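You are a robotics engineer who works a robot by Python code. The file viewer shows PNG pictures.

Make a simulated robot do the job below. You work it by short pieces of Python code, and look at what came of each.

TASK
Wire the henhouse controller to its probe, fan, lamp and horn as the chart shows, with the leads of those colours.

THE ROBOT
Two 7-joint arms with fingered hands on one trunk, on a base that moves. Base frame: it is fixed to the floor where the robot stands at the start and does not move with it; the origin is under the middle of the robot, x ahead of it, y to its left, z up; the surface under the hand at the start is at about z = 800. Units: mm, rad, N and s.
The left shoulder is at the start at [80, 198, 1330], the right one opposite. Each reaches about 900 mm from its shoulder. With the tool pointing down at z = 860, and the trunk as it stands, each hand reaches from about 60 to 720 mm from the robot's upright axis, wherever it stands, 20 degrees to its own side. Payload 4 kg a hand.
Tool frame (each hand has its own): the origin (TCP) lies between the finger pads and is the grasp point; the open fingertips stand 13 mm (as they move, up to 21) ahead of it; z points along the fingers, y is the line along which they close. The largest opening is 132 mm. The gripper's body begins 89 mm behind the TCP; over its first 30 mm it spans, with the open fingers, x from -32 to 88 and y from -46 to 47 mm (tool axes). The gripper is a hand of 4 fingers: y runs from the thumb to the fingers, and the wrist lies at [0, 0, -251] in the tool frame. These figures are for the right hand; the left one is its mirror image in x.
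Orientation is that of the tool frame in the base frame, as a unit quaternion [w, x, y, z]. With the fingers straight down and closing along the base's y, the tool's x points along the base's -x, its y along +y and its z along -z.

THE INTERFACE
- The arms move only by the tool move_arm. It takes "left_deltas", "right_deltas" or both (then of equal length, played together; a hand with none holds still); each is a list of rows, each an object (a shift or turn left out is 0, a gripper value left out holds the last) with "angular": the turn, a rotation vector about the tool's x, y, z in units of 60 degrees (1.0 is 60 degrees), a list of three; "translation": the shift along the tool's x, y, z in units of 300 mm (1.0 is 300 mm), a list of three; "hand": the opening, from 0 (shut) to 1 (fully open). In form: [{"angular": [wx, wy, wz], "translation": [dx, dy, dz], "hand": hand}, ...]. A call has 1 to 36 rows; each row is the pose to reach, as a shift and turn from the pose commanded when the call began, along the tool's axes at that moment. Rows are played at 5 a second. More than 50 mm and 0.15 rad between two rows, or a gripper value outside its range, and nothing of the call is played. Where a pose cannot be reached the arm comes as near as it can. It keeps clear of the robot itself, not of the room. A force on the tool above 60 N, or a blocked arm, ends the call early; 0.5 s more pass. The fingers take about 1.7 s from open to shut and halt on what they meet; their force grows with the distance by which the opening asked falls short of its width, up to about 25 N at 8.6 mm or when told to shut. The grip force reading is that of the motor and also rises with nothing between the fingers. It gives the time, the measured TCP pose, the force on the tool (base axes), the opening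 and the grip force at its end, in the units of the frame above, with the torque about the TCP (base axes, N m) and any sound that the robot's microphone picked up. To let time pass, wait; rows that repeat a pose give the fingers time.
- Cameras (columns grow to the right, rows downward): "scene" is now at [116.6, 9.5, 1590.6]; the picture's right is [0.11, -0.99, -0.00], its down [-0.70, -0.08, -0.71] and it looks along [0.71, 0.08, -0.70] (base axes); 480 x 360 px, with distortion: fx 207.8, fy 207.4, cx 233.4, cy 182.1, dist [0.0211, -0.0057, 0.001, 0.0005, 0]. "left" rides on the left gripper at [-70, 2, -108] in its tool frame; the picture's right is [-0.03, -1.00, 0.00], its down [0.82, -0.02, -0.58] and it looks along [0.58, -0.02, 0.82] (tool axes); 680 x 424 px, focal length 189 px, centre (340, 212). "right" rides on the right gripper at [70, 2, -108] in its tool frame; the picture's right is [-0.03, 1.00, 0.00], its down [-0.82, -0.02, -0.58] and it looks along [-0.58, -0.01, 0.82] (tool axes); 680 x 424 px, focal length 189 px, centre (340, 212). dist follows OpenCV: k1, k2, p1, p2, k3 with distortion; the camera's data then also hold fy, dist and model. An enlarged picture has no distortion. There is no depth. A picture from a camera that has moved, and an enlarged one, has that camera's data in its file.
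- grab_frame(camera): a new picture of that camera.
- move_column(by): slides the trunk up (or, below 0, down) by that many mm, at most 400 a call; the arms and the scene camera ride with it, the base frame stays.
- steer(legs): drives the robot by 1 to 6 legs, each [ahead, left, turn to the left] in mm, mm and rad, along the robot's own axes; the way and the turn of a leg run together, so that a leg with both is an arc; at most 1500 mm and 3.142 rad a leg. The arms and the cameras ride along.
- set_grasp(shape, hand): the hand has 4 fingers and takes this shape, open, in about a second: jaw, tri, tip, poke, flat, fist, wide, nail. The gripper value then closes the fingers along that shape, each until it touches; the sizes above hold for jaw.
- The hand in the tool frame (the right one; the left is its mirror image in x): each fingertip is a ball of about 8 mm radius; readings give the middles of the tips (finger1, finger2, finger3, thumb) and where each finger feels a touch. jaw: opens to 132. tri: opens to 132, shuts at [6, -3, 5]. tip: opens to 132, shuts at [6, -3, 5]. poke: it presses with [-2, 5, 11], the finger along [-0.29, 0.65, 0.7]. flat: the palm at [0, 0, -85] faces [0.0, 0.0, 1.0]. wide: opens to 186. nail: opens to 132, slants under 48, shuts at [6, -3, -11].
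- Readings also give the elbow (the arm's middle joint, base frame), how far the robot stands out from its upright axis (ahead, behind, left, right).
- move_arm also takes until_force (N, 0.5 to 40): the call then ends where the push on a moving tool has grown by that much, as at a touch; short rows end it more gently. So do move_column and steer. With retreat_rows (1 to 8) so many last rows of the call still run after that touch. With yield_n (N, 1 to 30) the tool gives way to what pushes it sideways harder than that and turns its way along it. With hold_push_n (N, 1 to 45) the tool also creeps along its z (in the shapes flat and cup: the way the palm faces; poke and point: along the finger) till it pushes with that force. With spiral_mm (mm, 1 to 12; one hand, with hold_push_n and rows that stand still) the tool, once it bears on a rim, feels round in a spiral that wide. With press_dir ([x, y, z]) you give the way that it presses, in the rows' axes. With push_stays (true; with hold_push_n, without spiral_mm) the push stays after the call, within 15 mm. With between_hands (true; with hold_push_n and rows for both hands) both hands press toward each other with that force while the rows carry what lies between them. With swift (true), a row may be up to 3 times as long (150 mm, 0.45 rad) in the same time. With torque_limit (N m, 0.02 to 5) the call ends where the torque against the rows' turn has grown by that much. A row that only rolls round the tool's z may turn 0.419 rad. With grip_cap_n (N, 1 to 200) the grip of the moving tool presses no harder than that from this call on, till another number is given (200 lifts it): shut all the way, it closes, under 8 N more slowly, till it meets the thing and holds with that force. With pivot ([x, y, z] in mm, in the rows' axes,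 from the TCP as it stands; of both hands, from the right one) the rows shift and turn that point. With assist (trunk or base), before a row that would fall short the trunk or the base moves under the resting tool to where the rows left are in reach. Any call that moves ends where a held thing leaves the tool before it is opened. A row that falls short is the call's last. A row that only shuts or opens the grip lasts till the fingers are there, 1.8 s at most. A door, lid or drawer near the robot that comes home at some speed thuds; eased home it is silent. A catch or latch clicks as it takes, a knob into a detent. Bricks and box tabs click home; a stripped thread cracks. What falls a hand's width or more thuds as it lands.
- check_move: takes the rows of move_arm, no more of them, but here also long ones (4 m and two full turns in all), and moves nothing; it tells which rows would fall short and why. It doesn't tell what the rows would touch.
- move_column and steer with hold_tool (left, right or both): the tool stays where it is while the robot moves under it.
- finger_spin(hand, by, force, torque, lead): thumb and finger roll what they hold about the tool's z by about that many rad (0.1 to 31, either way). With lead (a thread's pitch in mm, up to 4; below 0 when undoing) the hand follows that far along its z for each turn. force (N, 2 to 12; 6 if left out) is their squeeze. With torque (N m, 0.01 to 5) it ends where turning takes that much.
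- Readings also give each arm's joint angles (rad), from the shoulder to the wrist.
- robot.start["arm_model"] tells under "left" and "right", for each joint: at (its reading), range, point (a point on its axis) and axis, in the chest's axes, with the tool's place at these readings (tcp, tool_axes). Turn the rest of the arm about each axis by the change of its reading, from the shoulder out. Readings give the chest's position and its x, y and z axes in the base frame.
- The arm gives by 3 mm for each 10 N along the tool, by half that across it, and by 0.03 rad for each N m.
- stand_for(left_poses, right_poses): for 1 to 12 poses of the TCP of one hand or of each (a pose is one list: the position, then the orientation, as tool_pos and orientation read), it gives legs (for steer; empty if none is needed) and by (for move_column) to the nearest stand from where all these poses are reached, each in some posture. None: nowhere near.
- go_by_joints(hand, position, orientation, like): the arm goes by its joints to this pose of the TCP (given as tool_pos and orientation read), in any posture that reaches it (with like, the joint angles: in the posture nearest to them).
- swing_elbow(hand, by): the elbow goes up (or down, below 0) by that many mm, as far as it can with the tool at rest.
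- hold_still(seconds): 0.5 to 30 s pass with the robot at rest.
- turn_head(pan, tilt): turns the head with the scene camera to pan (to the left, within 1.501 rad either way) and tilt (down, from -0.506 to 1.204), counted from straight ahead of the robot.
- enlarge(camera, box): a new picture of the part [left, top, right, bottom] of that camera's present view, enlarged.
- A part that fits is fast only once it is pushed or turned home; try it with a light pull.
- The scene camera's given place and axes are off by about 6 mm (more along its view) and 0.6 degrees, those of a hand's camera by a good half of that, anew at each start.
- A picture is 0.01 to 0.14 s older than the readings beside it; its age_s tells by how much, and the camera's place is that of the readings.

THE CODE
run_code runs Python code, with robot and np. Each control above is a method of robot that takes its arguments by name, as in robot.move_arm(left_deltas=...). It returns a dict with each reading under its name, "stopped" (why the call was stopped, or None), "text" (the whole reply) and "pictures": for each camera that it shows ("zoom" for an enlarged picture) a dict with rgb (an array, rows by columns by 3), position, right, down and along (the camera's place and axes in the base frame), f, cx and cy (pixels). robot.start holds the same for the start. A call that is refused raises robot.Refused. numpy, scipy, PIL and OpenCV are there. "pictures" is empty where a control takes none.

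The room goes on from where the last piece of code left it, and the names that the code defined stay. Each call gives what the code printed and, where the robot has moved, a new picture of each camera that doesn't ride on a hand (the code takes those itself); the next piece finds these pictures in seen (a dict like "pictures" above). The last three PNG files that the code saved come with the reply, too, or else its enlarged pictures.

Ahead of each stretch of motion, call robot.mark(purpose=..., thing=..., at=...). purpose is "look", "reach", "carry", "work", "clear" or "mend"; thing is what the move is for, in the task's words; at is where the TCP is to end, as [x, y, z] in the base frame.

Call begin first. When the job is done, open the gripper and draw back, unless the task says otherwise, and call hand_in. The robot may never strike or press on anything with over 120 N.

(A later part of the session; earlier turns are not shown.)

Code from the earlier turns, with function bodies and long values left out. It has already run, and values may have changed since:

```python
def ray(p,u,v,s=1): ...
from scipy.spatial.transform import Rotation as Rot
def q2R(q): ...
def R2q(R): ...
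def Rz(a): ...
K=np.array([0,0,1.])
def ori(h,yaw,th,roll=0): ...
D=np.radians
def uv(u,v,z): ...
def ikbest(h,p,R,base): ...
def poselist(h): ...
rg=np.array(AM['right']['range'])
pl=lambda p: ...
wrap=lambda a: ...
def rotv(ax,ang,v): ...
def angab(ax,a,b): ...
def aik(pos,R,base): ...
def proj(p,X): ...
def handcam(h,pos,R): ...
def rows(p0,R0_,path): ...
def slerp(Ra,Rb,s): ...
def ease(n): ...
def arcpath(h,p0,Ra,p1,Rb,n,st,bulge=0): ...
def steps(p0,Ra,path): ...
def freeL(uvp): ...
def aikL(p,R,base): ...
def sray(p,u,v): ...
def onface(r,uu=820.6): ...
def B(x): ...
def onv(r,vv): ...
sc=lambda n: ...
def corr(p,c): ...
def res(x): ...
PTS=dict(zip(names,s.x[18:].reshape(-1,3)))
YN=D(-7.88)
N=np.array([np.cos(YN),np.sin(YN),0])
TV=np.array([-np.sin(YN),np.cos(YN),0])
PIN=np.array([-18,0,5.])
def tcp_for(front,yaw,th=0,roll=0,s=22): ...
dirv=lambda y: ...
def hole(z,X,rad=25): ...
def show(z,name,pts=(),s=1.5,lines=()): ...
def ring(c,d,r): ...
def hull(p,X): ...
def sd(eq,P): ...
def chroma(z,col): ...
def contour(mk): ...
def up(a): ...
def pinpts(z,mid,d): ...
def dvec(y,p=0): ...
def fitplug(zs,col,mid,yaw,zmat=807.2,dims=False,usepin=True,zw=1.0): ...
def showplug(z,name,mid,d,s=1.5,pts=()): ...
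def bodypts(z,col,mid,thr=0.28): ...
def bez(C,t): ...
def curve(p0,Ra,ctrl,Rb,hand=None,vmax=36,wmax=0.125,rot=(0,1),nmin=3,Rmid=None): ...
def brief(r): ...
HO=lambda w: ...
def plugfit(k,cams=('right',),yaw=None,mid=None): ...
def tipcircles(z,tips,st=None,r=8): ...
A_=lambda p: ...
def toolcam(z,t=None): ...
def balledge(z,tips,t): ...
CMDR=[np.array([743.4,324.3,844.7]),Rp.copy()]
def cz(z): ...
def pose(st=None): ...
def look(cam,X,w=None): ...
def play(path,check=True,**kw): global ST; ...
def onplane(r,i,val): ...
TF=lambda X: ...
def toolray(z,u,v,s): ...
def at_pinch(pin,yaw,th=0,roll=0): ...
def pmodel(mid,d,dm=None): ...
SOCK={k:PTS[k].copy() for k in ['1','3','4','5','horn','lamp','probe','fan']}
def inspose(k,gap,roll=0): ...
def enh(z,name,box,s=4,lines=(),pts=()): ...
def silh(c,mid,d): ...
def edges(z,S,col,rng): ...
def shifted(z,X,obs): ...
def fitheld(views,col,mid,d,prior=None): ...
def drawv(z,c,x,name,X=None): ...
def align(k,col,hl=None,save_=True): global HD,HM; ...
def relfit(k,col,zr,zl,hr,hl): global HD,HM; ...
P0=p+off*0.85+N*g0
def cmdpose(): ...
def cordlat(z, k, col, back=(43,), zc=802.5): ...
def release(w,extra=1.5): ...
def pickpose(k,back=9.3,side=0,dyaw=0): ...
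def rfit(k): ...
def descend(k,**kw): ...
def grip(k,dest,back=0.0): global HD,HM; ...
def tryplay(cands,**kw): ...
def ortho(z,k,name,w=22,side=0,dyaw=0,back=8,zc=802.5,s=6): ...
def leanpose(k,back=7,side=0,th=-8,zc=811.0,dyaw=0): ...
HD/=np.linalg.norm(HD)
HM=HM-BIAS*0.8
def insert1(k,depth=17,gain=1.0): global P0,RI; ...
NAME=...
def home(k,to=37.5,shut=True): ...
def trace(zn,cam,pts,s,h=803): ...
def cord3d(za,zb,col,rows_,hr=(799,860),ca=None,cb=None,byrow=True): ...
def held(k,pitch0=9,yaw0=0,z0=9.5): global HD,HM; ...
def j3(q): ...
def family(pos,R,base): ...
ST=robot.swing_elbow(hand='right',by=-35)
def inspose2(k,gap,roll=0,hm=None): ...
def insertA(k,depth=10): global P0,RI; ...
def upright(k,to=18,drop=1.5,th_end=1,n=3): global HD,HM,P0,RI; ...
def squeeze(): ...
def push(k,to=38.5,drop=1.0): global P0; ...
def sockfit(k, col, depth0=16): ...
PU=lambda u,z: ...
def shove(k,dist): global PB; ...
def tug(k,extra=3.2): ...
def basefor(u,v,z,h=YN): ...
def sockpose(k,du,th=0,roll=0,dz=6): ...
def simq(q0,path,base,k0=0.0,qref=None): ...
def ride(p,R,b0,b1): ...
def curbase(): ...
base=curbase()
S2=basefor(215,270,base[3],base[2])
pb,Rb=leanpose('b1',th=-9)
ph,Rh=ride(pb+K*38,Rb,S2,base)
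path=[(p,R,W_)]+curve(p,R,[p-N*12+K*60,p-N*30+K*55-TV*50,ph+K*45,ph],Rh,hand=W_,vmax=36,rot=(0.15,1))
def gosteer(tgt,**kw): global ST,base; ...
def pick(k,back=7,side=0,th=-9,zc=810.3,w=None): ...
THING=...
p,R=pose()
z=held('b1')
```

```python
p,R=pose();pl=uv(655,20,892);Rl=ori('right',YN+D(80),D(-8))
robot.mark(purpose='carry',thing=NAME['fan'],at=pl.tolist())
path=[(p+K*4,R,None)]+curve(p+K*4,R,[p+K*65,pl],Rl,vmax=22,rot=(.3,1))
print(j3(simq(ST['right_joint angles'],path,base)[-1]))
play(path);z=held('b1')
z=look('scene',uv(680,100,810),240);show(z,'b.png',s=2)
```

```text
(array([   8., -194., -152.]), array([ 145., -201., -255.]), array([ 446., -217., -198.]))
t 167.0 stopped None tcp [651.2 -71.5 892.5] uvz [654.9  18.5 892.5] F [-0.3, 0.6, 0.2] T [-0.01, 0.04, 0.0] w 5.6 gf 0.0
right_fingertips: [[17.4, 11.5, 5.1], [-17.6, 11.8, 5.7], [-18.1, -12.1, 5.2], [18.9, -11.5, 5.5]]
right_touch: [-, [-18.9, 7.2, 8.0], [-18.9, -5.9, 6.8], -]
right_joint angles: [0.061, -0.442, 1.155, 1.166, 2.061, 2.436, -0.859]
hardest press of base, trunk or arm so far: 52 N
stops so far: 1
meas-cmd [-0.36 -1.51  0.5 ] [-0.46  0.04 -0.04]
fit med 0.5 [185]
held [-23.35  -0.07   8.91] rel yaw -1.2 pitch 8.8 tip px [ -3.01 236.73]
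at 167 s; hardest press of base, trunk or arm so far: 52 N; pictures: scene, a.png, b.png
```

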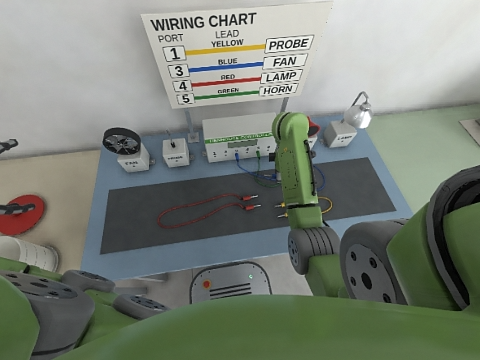

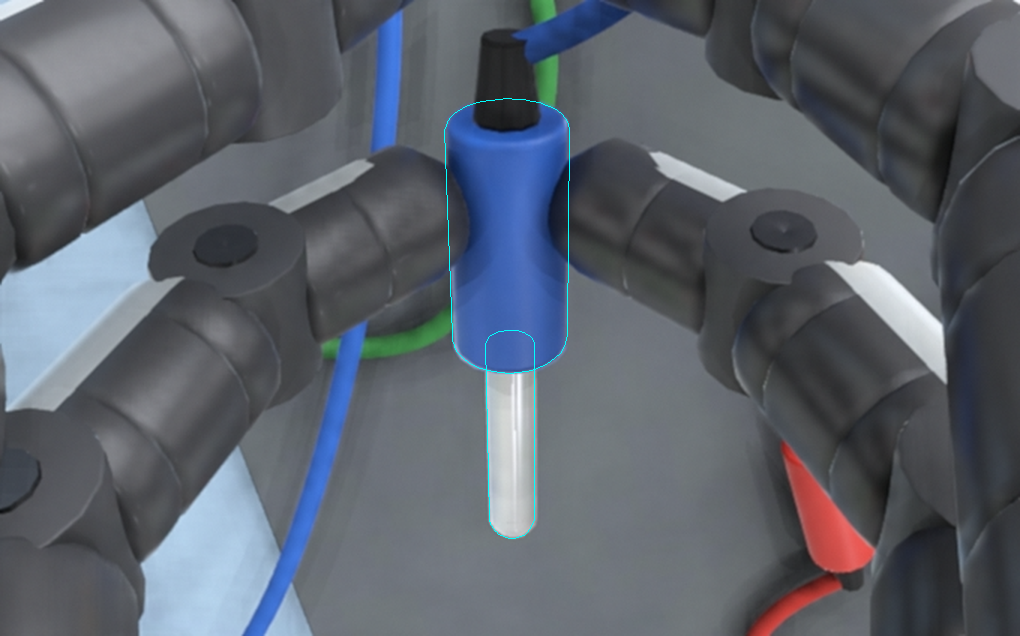

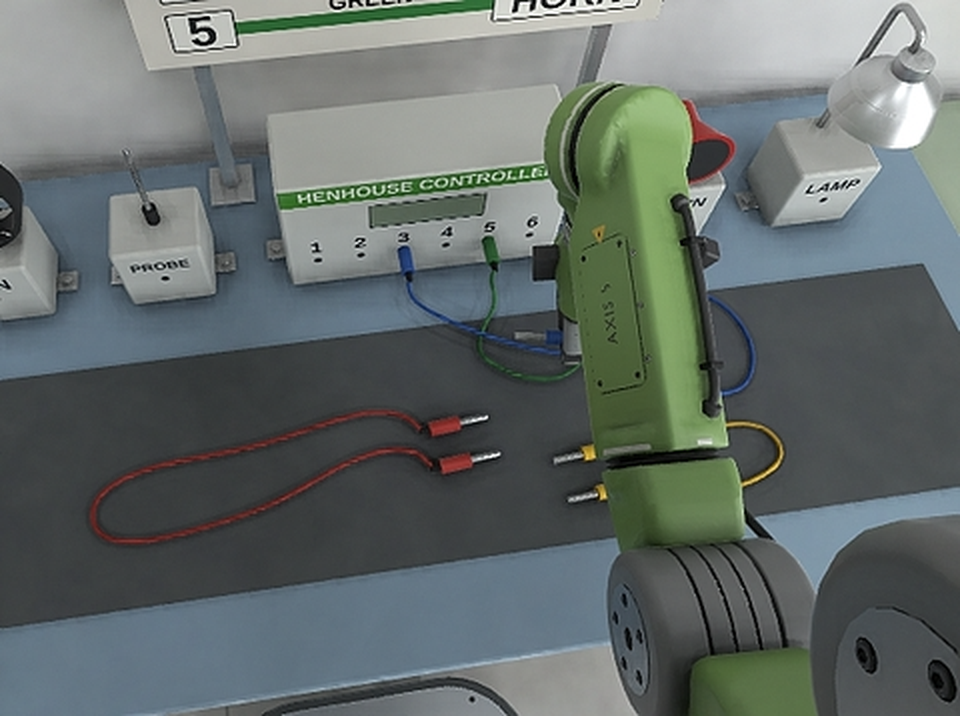

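```python
S3=basefor(272,398,base[3],YN)
robot.mark(purpose='carry',thing=NAME['fan'],at=ride(*pose(),base,S3)[0].tolist())
gosteer(S3)
zs=look('scene',SOCK['fan'],80);show(zs,'a.png',pts=[SOCK['fan']]);zl=look('left',SOCK['fan'],110);show(zl,'b.png',pts=[SOCK['fan']])
for z in (zs,zl):
    h=hole(z,SOCK['fan'],40)
    if h is not None: print(h*1.5,B(onface(ray(cz(z),*h),SOCK['fan']@N)))
```

```text
t 172.4 stopped None tcp [722.   44.3 890.8] uvz [709.1 142.9 890.8] F [-0.1, -0.3, -0.9] T [-0.03, -0.03, 0.01] w 5.7 gf 0.1
right_fingertips: [[17.4, 11.5, 5.1], [-18.6, 12.3, 5.0], [-18.1, -12.1, 5.2], [18.9, -11.5, 5.5]]
right_touch: [-, [-19.3, 7.6, 7.0], [-18.8, -6.4, 7.2], -]
right_joint angles: [0.061, -0.44, 1.154, 1.164, 2.063, 2.435, -0.857]
hardest press of base, trunk or arm so far: 52 N
stops so far: 1
base [ 270.6  397.1 1338.2] -0.13935145127798582 cmd [709.6 143.2 891.7] ridden [707.4 144.  891.6] rot [-0.33 -0.06 -0.21]
[384.21 268.53] [803.9 583.1 845.9]
[527.41 350.69] [803.9 581.3 843.7]
at 172 s; hardest press of base, trunk or arm so far: 52 N; pictures: scene, a.png, b.png
```

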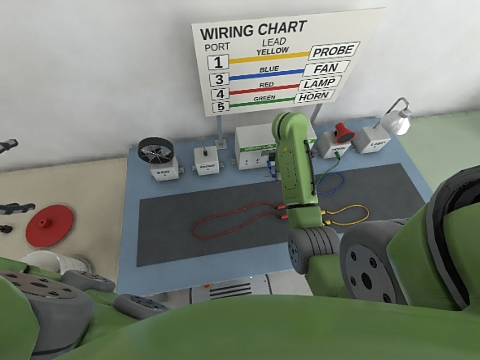

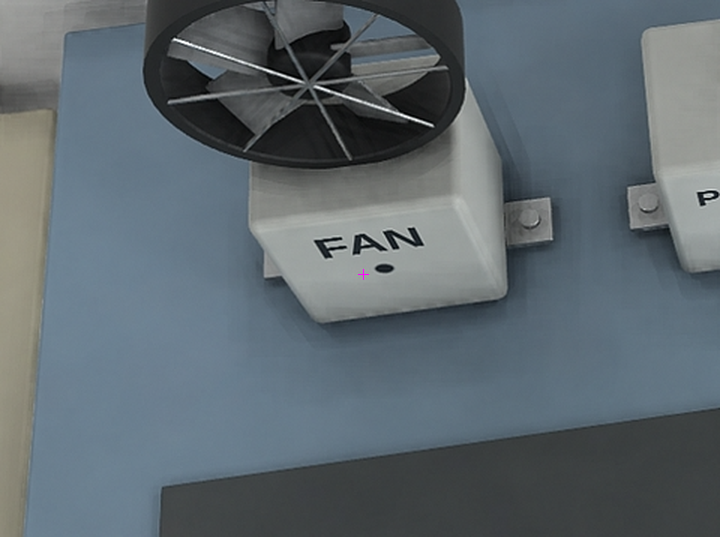

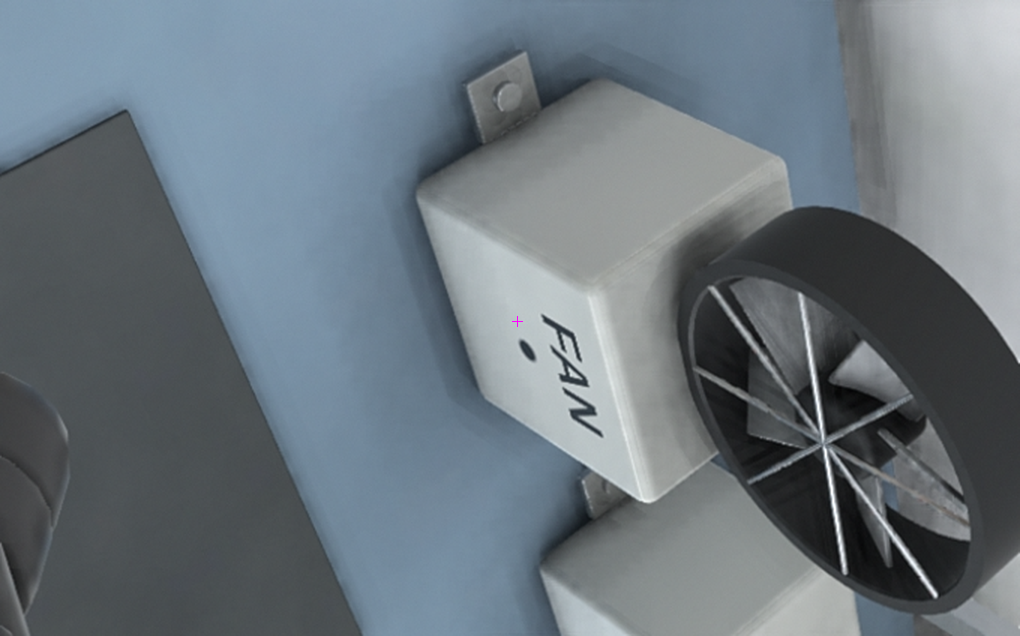

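```python
def tri2(rs):
    A=sum(np.eye(3)-np.outer(d,d) for o,d in rs);b=sum((np.eye(3)-np.outer(d,d))@o for o,d in rs);X=np.linalg.solve(A,b)
    return X,[np.linalg.norm(np.cross(X-o,d)).round(1) for o,d in rs]
nr=lambda r:(np.array(r[0]),np.array(r[1])/np.linalg.norm(r[1]))
X,e=tri2([nr(ray(cz(z),*hole(z,SOCK['fan'],40))) for z in (zs,zl)]);print(B(X),e)
for k in ('probe','1','4','lamp'):
    z=look('scene',SOCK[k],80);h=hole(z,SOCK[k]-TV*8,25)
    if h is not None:
        o,d=nr(ray(cz(z),*h));print(k,B(o+d*(845-o[2])/d[2]),B(SOCK[k]))
SOCK['fan']=uv(X@N,X@TV,843.5)
pT,RT=inspose2('fan',12);p,R=pose()
path=curve(p,R,[uv(715,330,895),uv(712,480,890),pT-N*22+K*25-TV*10,pT],RT,vmax=36,rot=(0.25,0.9))
Q=simq(ST['right_joint angles'],path,base)
for (a,Rr,_),q in zip(path,Q): print(B(a),B(a+Rr@(HM+HD*44.8)),q,np.minimum(q-rg[:,0],rg[:,1]-q).min().round(2))
```

```text
[803.3 583.  845.9] [np.float64(0.5), np.float64(0.5)]
probe [804.2 413.3 845. ] [803.8 421.  843. ]
1 [804.1 256.1 845. ] [803.5 262.3 843. ]
lamp [ 803.4 -295.8  845. ] [ 803.6 -294.8  843. ]
[710.1 161.3 892. ] [723.4 226.6 880.5] [ 0.01 -0.44  1.15  1.17  2.05  2.44 -0.81] 0.42
[710.6 183.8 892.3] [723.9 249.1 880.8] [-0.05 -0.43  1.14  1.17  2.04  2.46 -0.77] 0.4
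[711.1 210.2 892.5] [724.5 275.5 881. ] [-0.12 -0.42  1.14  1.16  2.03  2.48 -0.71] 0.38
[711.6 240.  892.6] [724.9 305.3 881.1] [-0.2  -0.39  1.12  1.15  2.01  2.51 -0.65] 0.36
[711.9 272.6 892.5] [725.3 337.9 881.1] [-0.29 -0.35  1.1   1.13  2.    2.53 -0.58] 0.34
[712.1 307.6 892.2] [725.4 372.9 880.7] [-0.37 -0.3   1.07  1.1   2.    2.54 -0.51] 0.32
[712.1 344.4 891.5] [729.4 408.8 880. ] [-0.45 -0.22  1.02  1.07  1.99  2.57 -0.38] 0.29
[711.8 382.5 890.4] [736.4 444.5 878.8] [-0.52 -0.11  0.94  1.03  1.98  2.6  -0.21] 0.27
[711.5 416.  889. ] [744.2 474.1 877.3] [-0.58  0.    0.85  1.    2.    2.61 -0.02] 0.25
[711.2 443.8 887.4] [751.5 496.9 875.7] [-0.62  0.1   0.75  0.99  2.02  2.62  0.16] 0.24
[711.  467.9 885.7] [758.  515.  873.8] [-0.65  0.19  0.66  0.98  2.05  2.61  0.34] 0.25
[710.9 489.  883.7] [763.7 529.5 871.8] [-0.68  0.28  0.56  0.98  2.09  2.59  0.52] 0.27
[711.  507.6 881.6] [768.6 541.1 869.5] [-0.69  0.36  0.46  0.98  2.14  2.55  0.7 ] 0.31
[711.3 524.2 879.2] [772.5 550.4 867.1] [-0.71  0.43  0.38  0.98  2.2   2.51  0.88] 0.35
[712.  538.8 876.5] [775.8 557.9 864.3] [-0.72  0.49  0.31  0.97  2.25  2.46  1.05] 0.4
[713.1 551.6 873.5] [778.4 564.  861.3] [-0.73  0.55  0.24  0.96  2.31  2.41  1.2 ] 0.46
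[714.7 562.7 870.1] [780.9 569.1 857.8] [-0.74  0.6   0.19  0.94  2.36  2.35  1.35] 0.5
[717.2 572.3 865.8] [783.7 573.5 853.4] [-0.75  0.64  0.14  0.91  2.41  2.29  1.47] 0.45
[724.8 582.6 855.9] [791.3 583.  843.5] [-0.75  0.73  0.07  0.83  2.49  2.17  1.55] 0.37
at 172 s; hardest press of base, trunk or arm so far: 52 N; pictures: 515_zoom.png, 517_zoom.png, 519_zoom.png
```

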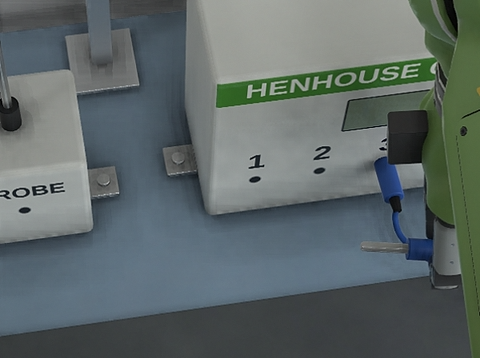

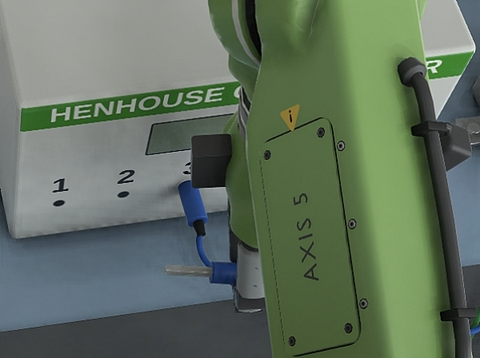

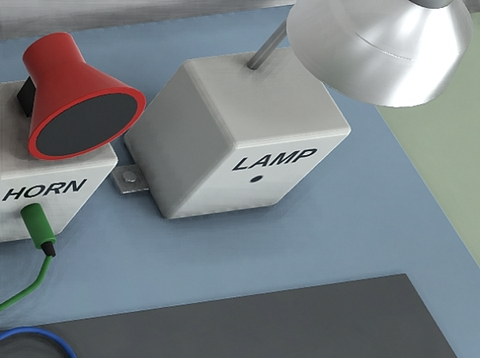

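```python
robot.mark(purpose='carry',thing=NAME['fan'],at=pT.tolist())
play(path)
def align2(k,wl=56):
    p,R=pose();zr=look('right',SOCK[k]-N*20,114);zl=look('left',SOCK[k]-N*30,wl)
    hr=hole(zr,SOCK[k],55);hl=hole(zl,SOCK[k],28);print('holes x1.5',None if hr is None else hr*1.5,None if hl is None else hl*1.5)
    showplug(zr,'a.png',p+R@HM,R@HD,pts=[SOCK[k]]);showplug(zl,'b.png',p+R@HM,R@HD,pts=[SOCK[k]]);return zr,zl,hr,hl
zr,zl,hr,hl=align2('fan',76)
```

```text
t 177.5 stopped None tcp [798.1 475.7 857.4] uvz [725.3 580.6 857.4] F [0.3, 0.3, -0.6] T [-0.01, 0.02, 0.02] w 5.4 gf 0.0
right_fingertips: [[17.4, 11.5, 5.1], [-18.1, 10.2, 5.5], [-17.6, -10.9, 5.4], [18.9, -11.5, 5.5]]
right_touch: [-, [-19.2, 5.9, 7.1], [-19.0, -7.1, 7.9], -]
right_joint angles: [-0.745, 0.721, 0.068, 0.855, 2.477, 2.196, 1.534]
hardest press of base, trunk or arm so far: 52 N
stops so far: 1
meas-cmd [ 0.26 -2.06  1.52] [-0.05  0.28  0.12]
holes x1.5 [551.76 470.63] [630.01 246.99]
at 178 s; hardest press of base, trunk or arm so far: 52 N; pictures: scene, a.png, b.png
```

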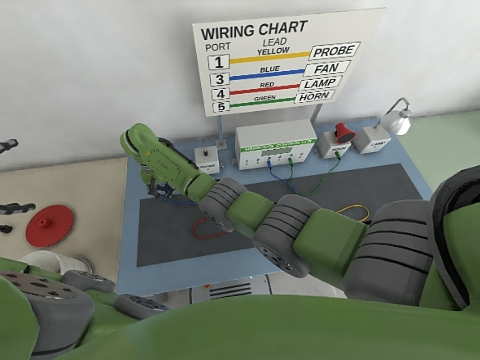

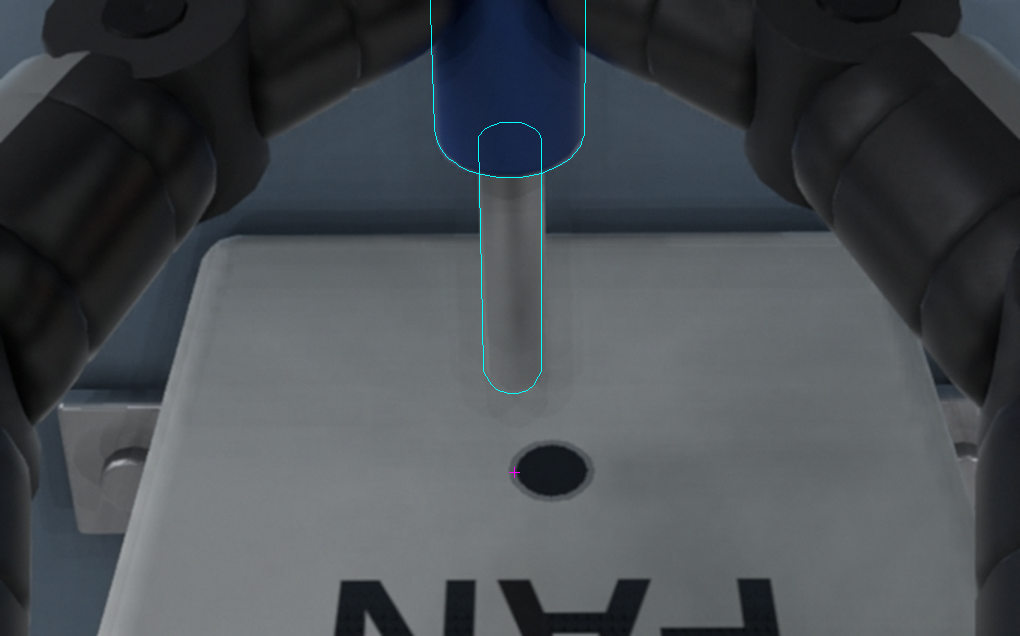

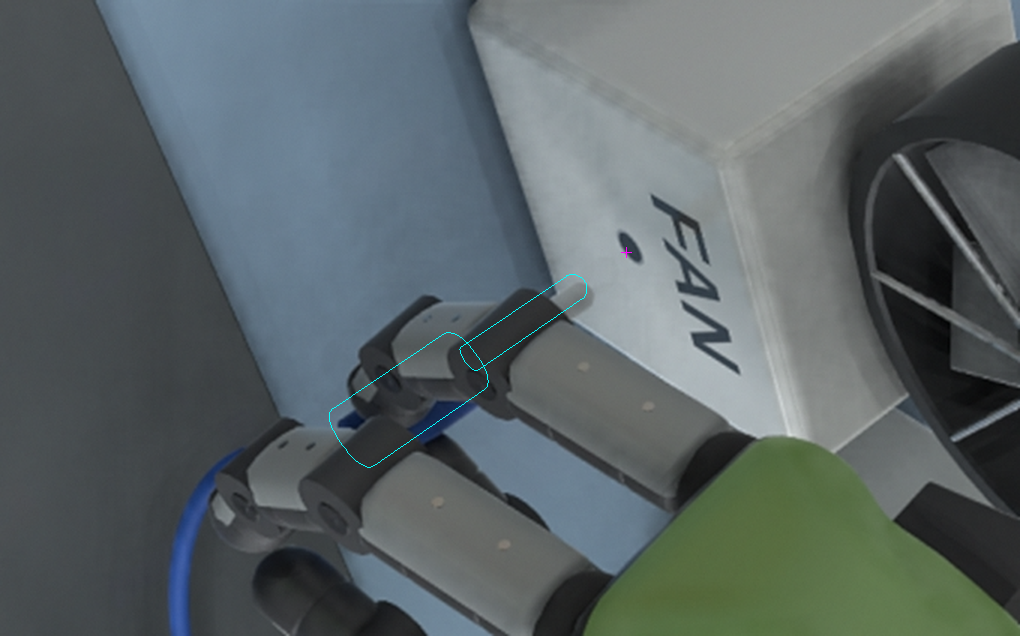

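```python
Xs=onface(ray(cz(zr),*hr),SOCK['fan']@N);p,R=pose();print(B(Xs),B(p+R@(HM+44.8*HD)))
c=shifted(zl,Xs,hl);m=p+R@HM;d=R@HD
drawv(zl,c,np.r_[m,np.arctan2(d[1],d[0]),np.arcsin(d[2])],'b.png')
```

```text
[803.3 587.  843.3] [791.3 583.  843.5]
at 178 s; hardest press of base, trunk or arm so far: 52 N; pictures: b.png
```

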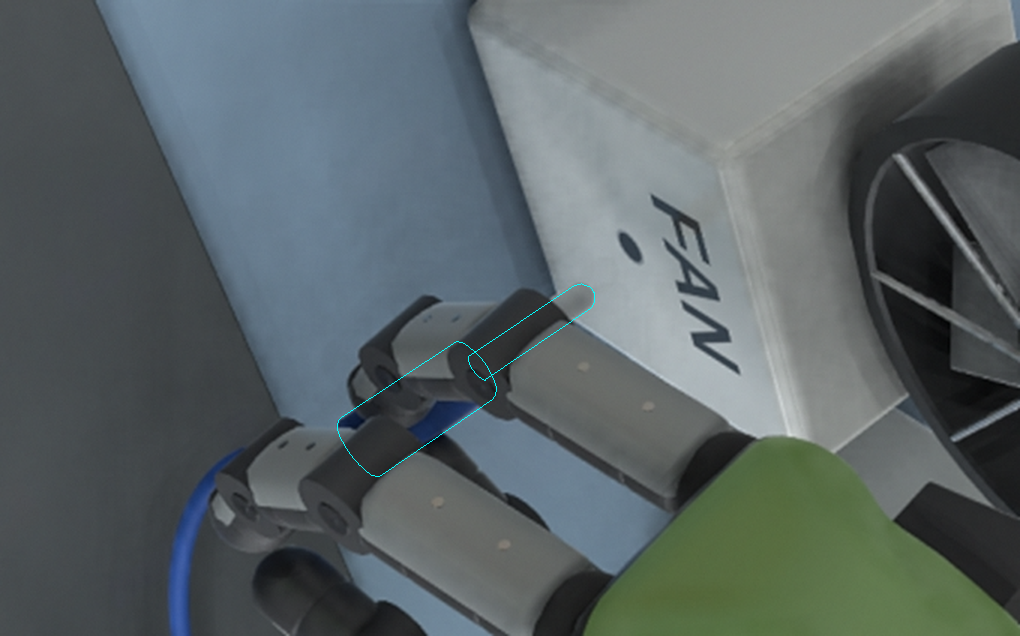

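```python
def insertB(k,to=19,th_end=1,wl=56,left=True):
    global P0,RI,HM,HD
    p,R=pose();d=R@HD;ax=np.cross(d,N);RI=Rot.from_rotvec(ax/ max(np.linalg.norm(ax),1e-9)*np.arcsin(np.linalg.norm(ax))).as_matrix()@R
    P0=SOCK[k]-RI@(HM+44.8*HD);g0=(SOCK[k]-(p+R@(HM+44.8*HD)))@N
    robot.mark(purpose='work',thing=NAME[k],at=(P0+N*to).tolist())
    path=[(P0+N*s_,RI,None) for s_ in [-g0*.7,-g0*.35,0,4,8]]
    pin0=P0+RI@PIN;th0=np.arcsin(RI[:,2]@N);dth=D(th_end)-th0;ax=RI[:,1]*np.sign(np.cross(RI[:,1],RI[:,2])@N)
    for s in (1/3,2/3,1):
        Rr=Rot.from_rotvec(ax*dth*s).as_matrix()@RI;path.append((pin0+N*(8+(to-8)*s)-Rr@PIN,Rr,None))
    play(path,until_force=7)
    if ST['stopped']:
        CMDR[1]=pose(ST)[1];CMDR[0]=cmdpose();print('STOPPED at',(CMDR[0]+CMDR[1]@PIN-pin0)@N)
    Rn=path[-1][1];Pn=path[-1][0]-N*to
    HM=Rn.T@(P0+RI@HM-Pn);HD=Rn.T@RI@HD;P0,RI=Pn,Rn
    p,R=pose();zr=look('right',SOCK[k]-N*20,150);showplug(zr,'a.png',p+R@HM,R@HD,pts=[SOCK[k]])
    if left: zl=look('left',SOCK[k]-N*30,wl);show(zl,'b.png')
SOCK['fan']=Xs
insertB('fan',wl=76)
```

```text
t 179.6 stopped None tcp [825.6 479.2 853.8] uvz [752.1 587.9 853.8] F [-4.1, -1.5, 0.1] T [0.02, 0.04, -0.06] w 5.6 gf 0.1
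right_fingertips: [[17.4, 11.5, 5.1], [-18.1, 10.2, 5.5], [-17.6, -10.9, 5.4], [18.9, -11.5, 5.5]]
right_touch: [-, [-18.0, 5.4, 7.6], [-18.5, -7.4, 7.3], -]
right_joint angles: [-0.768, 0.689, 0.065, 0.916, 2.454, 2.04, 1.634]
hardest press of base, trunk or arm so far: 52 N
stops so far: 1
meas-cmd [-2.44  1.66  1.12] [-0.14  0.55  0.1 ]
at 180 s; hardest press of base, trunk or arm so far: 52 N; pictures: scene, a.png, b.png
```

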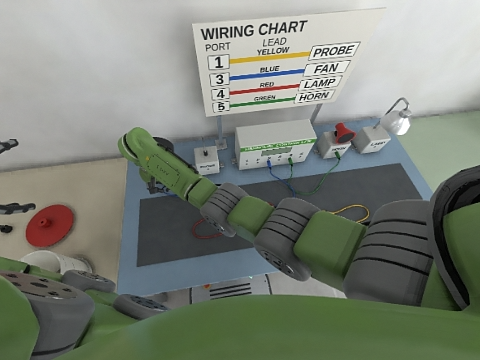

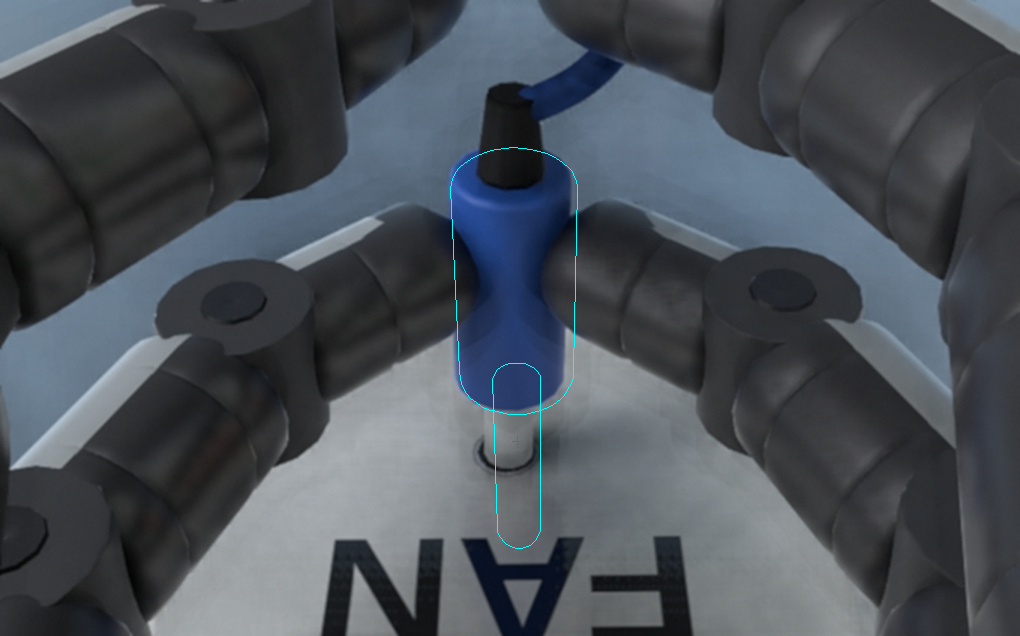

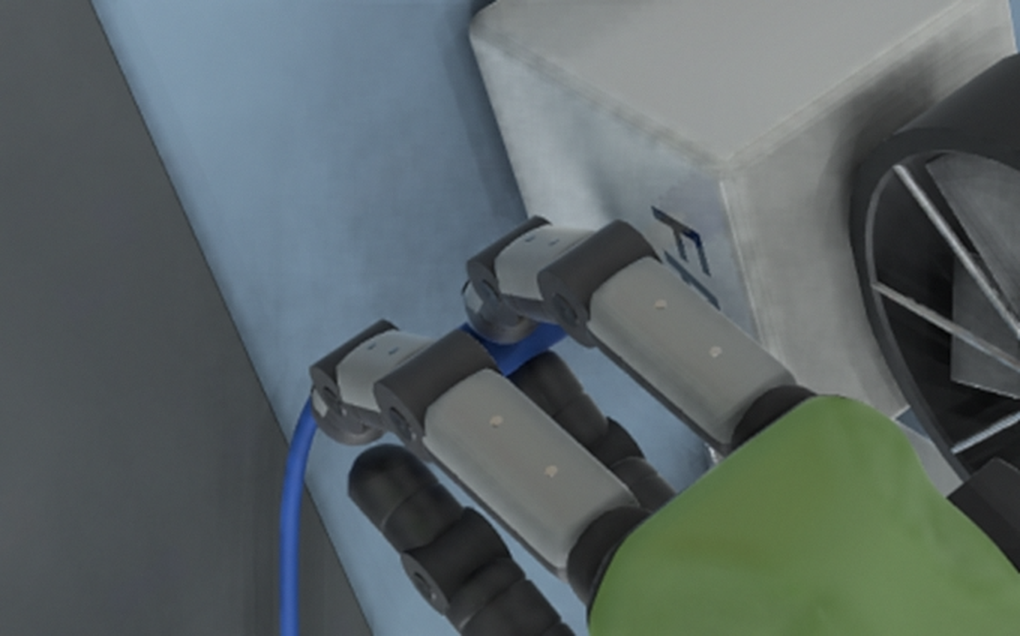

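```python
def behind(k,dv=0,dz=0,depth=16.5,w=20,wl=56,left=True):
    p,R=pose();m=np.array(ST['right_tool_pos'])
    pin=SOCK[k]-N*(60-depth+8.5)+K*(.7+dz)+TV*dv;pe=pin-R@PIN
    p1=p+N*((m-p)@N)
    play([(p1,R,HO(w)),(p1+(pe-p1)*.3,R,HO(w)),(p1+(pe-p1)*.72,R,HO(w)),(pe,R,HO(w))],check=False)
    zr=look('right',SOCK[k]-N*35,150);mid=SOCK[k]+N*(depth-44.8);showplug(zr,'a.png',mid,N,pts=[SOCK[k],pin])
    if left: zl=look('left',SOCK[k]-N*30,wl);show(zl,'b.png')
behind('fan',dv=-.5,wl=76)
```

```text
t 181.0 stopped None tcp [809.6 480.6 850.4] uvz [736.1 587.1 850.4] F [3.0, -0.6, 2.1] T [-0.04, -0.06, -0.02] w 20.2 gf 0.1
right_fingertips: [[18.5, 18.7, 5.6], [-18.4, 8.9, 0.5], [-18.1, -8.0, -0.3], [19.0, -19.7, 4.7]]
right_touch: [-, -, [-21.1, -2.7, 5.2], -]
right_joint angles: [-0.794, 0.611, 0.099, 1.0, 2.423, 2.086, 1.634]
hardest press of base, trunk or arm so far: 52 N
stops so far: 1
meas-cmd [2.94 0.57 1.7 ] [-0.28  0.1  -0.01]
at 181 s; hardest press of base, trunk or arm so far: 52 N; pictures: scene, a.png, b.png
```

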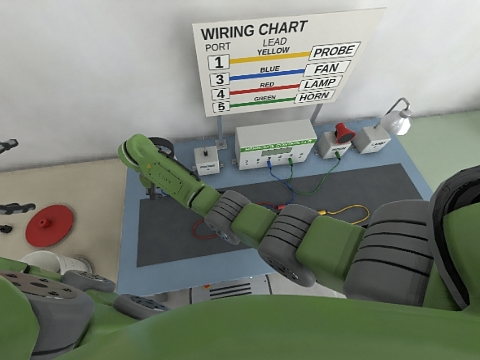

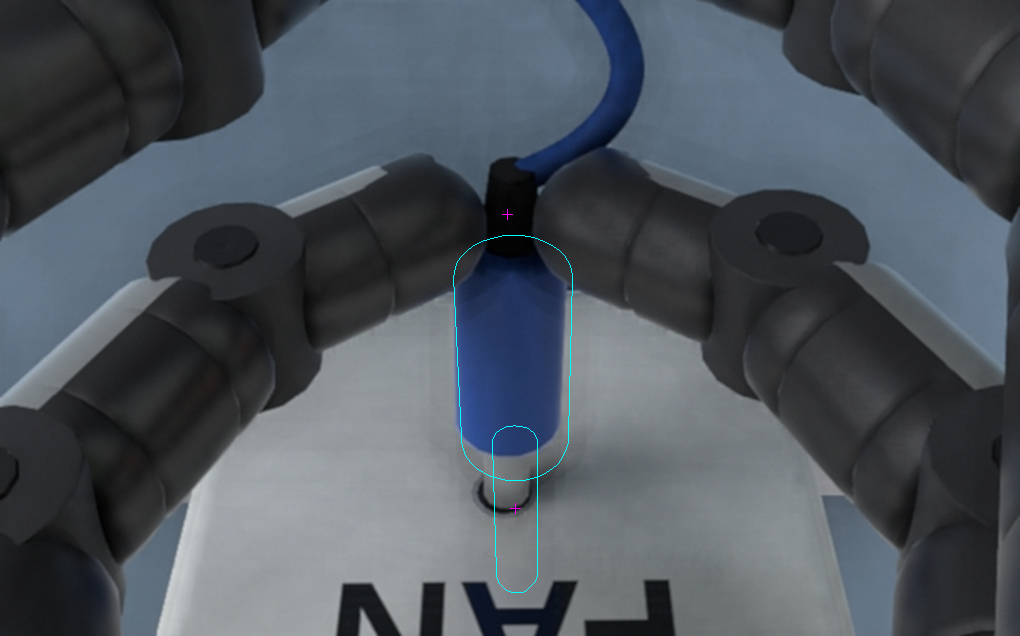

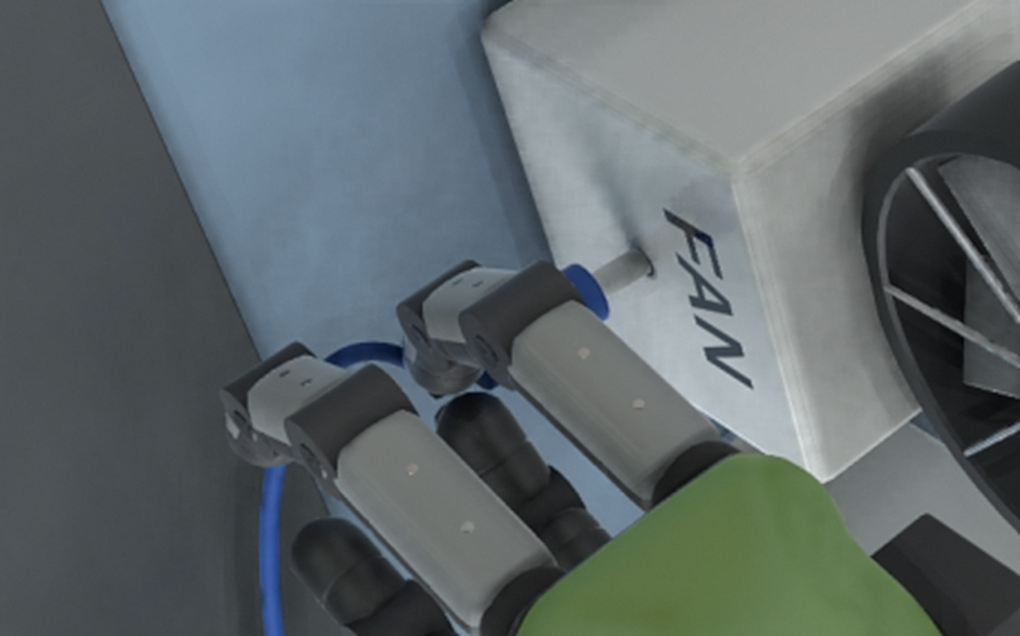

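```python
r=robot.grab_frame(camera='right');print(r['text'])
print(robot.check_move(right_deltas=[{}])['text'])
zr=look('right',SOCK['fan']-N*45,170);show(zr,'a.png');zl=look('left',SOCK['fan']-N*45,60);show(zl,'b.png')
```

```text
taken
every row is in reach
right fingertips at the last pose, as now bent (base frame): [[791.0, 500.0, 845.0], [826.0, 489.0, 847.0], [823.0, 467.0, 847.0], [785.0, 464.0, 845.0]]
at 181 s; hardest press of base, trunk or arm so far: 52 N; pictures: scene, a.png, b.png
```

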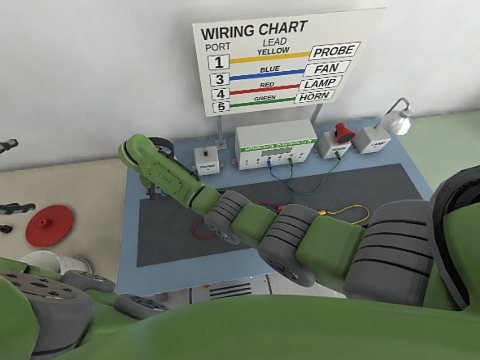

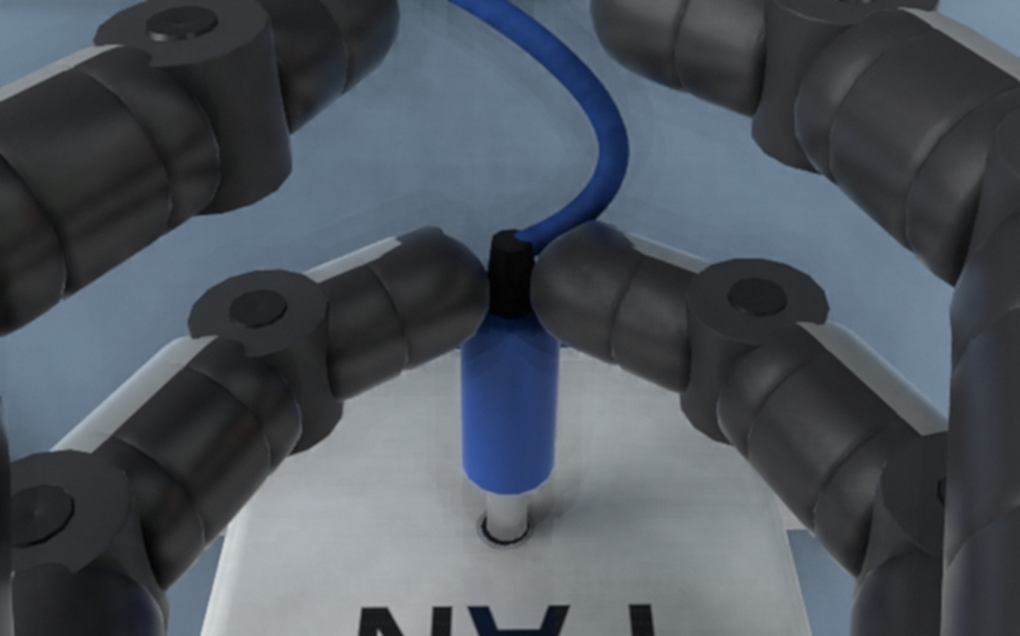

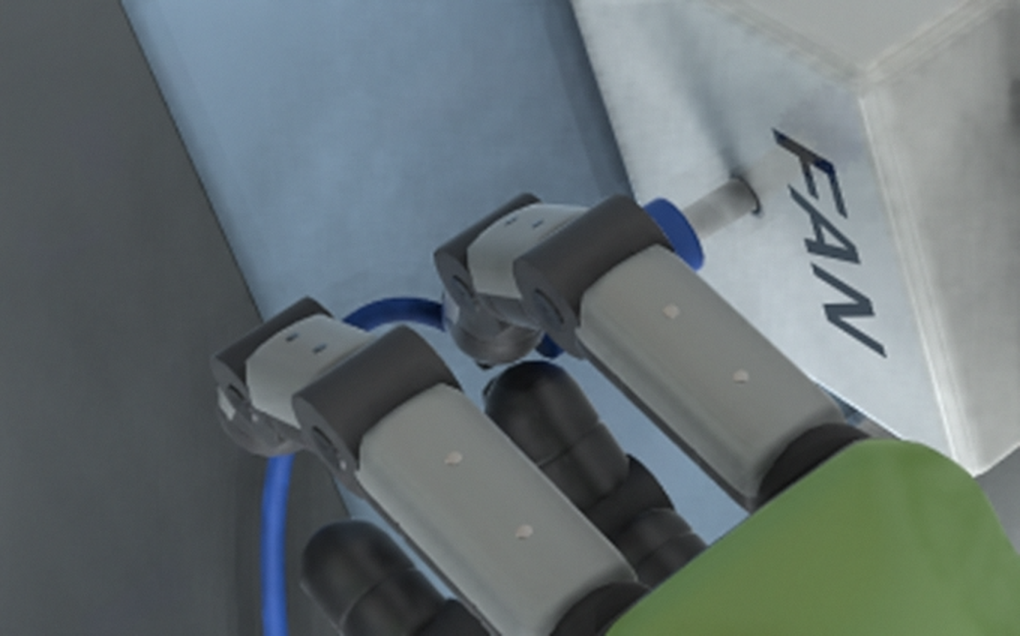

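```python
p,R=pose();play([(p-N*.5,R,HO(25))],check=False)
zr=look('right',SOCK['fan']-N*35,150);showplug(zr,'a.png',SOCK['fan']+N*(16-44.8),N,pts=[SOCK['fan']]);zl=look('left',SOCK['fan']-N*45,60);show(zl,'b.png')
```

```text
t 181.7 stopped None tcp [807.6 480.6 848.5] uvz [734.1 586.8 848.5] F [-0.4, 0.2, -0.2] T [-0.01, 0.05, 0.0] w 25.7 gf 0.0
right_fingertips: [[17.9, 21.4, 5.1], [-18.1, 22.8, 5.8], [-17.6, -18.9, 4.3], [19.0, -21.5, 5.1]]
right_joint angles: [-0.794, 0.613, 0.098, 0.995, 2.428, 2.086, 1.634]
hardest press of base, trunk or arm so far: 52 N
stops so far: 1
meas-cmd [ 1.43  0.5  -0.2 ] [-0.15  0.32 -0.01]
at 182 s; hardest press of base, trunk or arm so far: 52 N; pictures: scene, a.png, b.png
```

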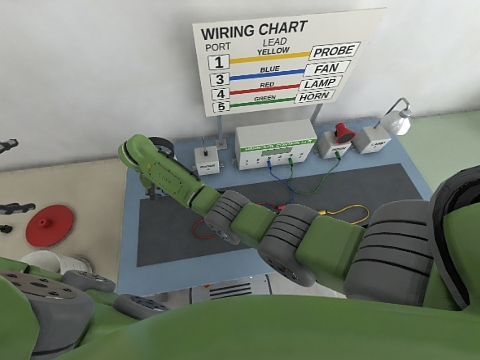

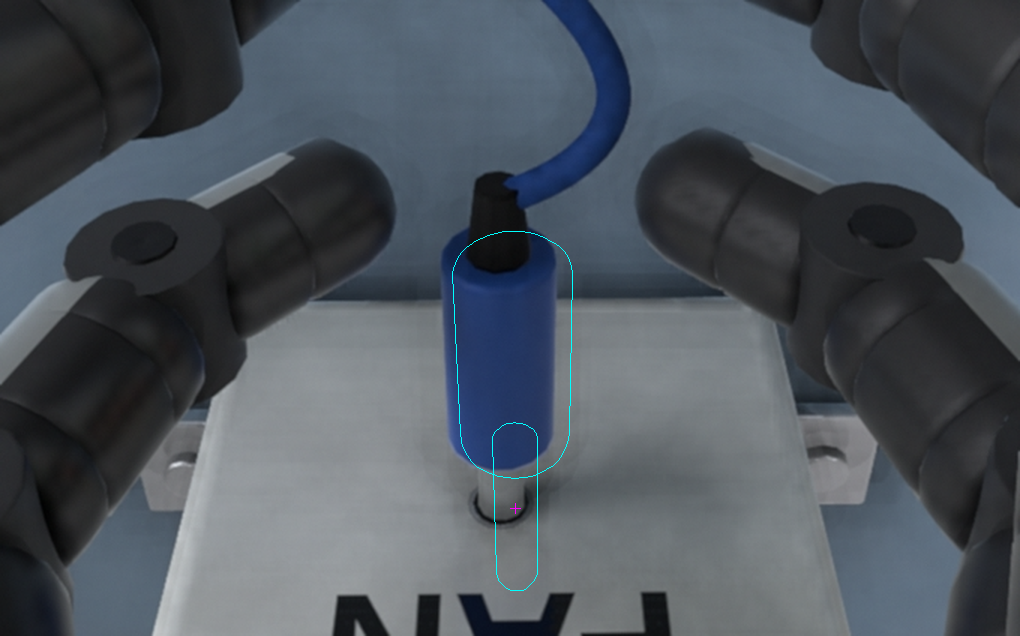

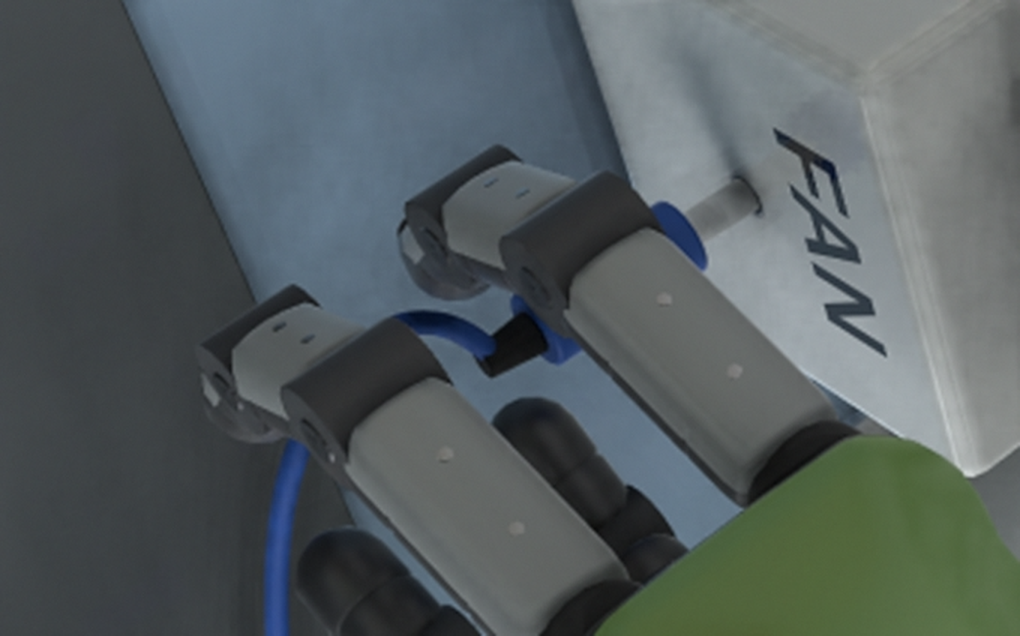

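```python
p,R=pose();play([(p-TV*2-N*.7,R,0.0)],check=False)
shove('fan',24)
```

```text
t 182.5 stopped None tcp [805.4 479.2 849.4] uvz [732.1 585.1 849.4] F [0.1, -0.7, -0.6] T [-0.04, 0.01, -0.01] w 13.3 gf 0.0
right_fingertips: [[17.6, 15.1, 4.9], [-17.5, 17.4, 5.2], [-17.7, -15.6, 4.4], [19.5, -14.4, 5.3]]
right_joint angles: [-0.794, 0.599, 0.105, 1.009, 2.421, 2.096, 1.627]
hardest press of base, trunk or arm so far: 52 N
stops so far: 1
meas-cmd [0.2  0.99 0.7 ] [-0.39  0.22 -0.01]
t 184.6 stopped None tcp [824.1 476.2 849.4] uvz [751.  584.7 849.4] F [-10.9, 3.5, 0.0] T [-0.01, 0.07, -0.01] w 0.1 gf 25.0
right_fingertips: [[18.1, 8.2, 6.9], [-18.0, 6.9, 5.1], [-18.2, -8.4, 3.8], [19.2, -1.8, 5.6]]
right_touch: [-, [-21.1, 3.9, 5.0], [-20.2, -4.5, 3.2], -]
right_joint angles: [-0.764, 0.684, 0.061, 0.915, 2.466, 2.028, 1.635]
heard: snap
hardest press of base, trunk or arm so far: 52 N
stops so far: 1
meas-cmd [-4.87  1.28  0.7 ] [-0.24  0.78  0.1 ]
moved 18.996325496394896 cmd 24.000000000000032
at 188 s; hardest press of base, trunk or arm so far: 52 N; pictures: scene, a.png, b.png
```

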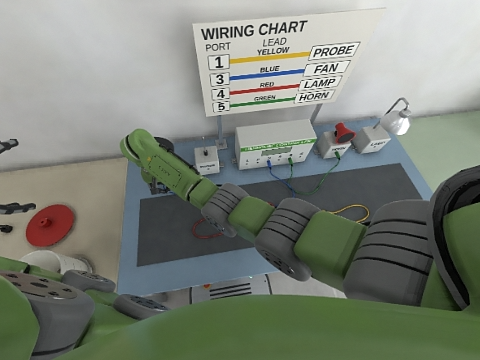

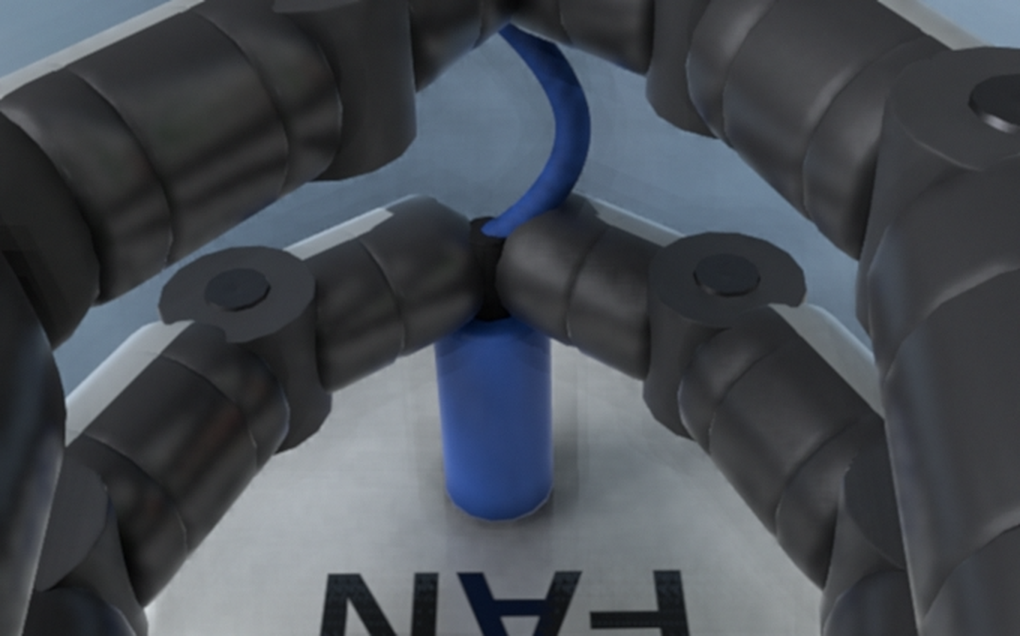

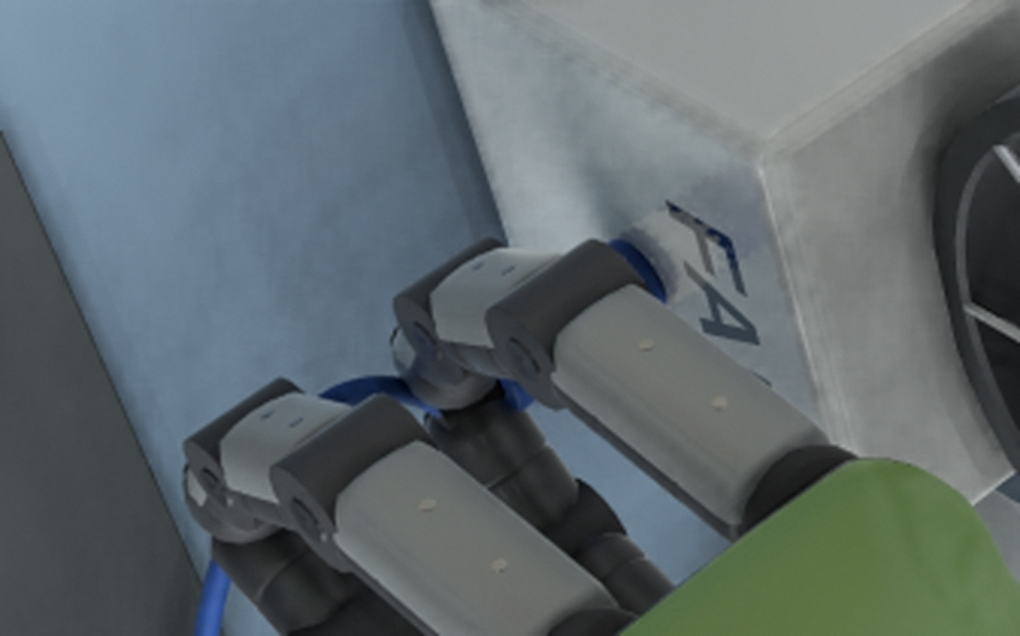

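```python
tug('fan',4)
z=look('scene',uv(640,130,810),240);show(z,'b.png',s=2,pts=[PTS[k+'mid'] for k in ('y1','y2','r1','r2')])
```

```text
t 190.3 stopped None tcp [823.7 475.9 849.8] uvz [750.7 584.3 849.8] F [4.3, 2.8, -3.0] T [0.06, 0.02, 0.03] w 0.1 gf 25.1
right_fingertips: [[18.1, 8.2, 6.9], [-18.0, 6.9, 5.1], [-18.2, -8.4, 3.8], [19.2, -1.8, 5.6]]
right_touch: [-, [-18.7, 3.3, 5.1], [-19.5, -4.2, 4.7], -]
right_joint angles: [-0.771, 0.653, 0.08, 0.949, 2.447, 2.049, 1.632]
hardest press of base, trunk or arm so far: 52 N
stops so far: 1
meas-cmd [ 3.64 -0.26  1.1 ] [-0.27  0.21  0.1 ]
pull N 3.8755201373855175 moved -0.35509331664299676
at 193 s; hardest press of base, trunk or arm so far: 52 N; pictures: scene, a.png, b.png
```

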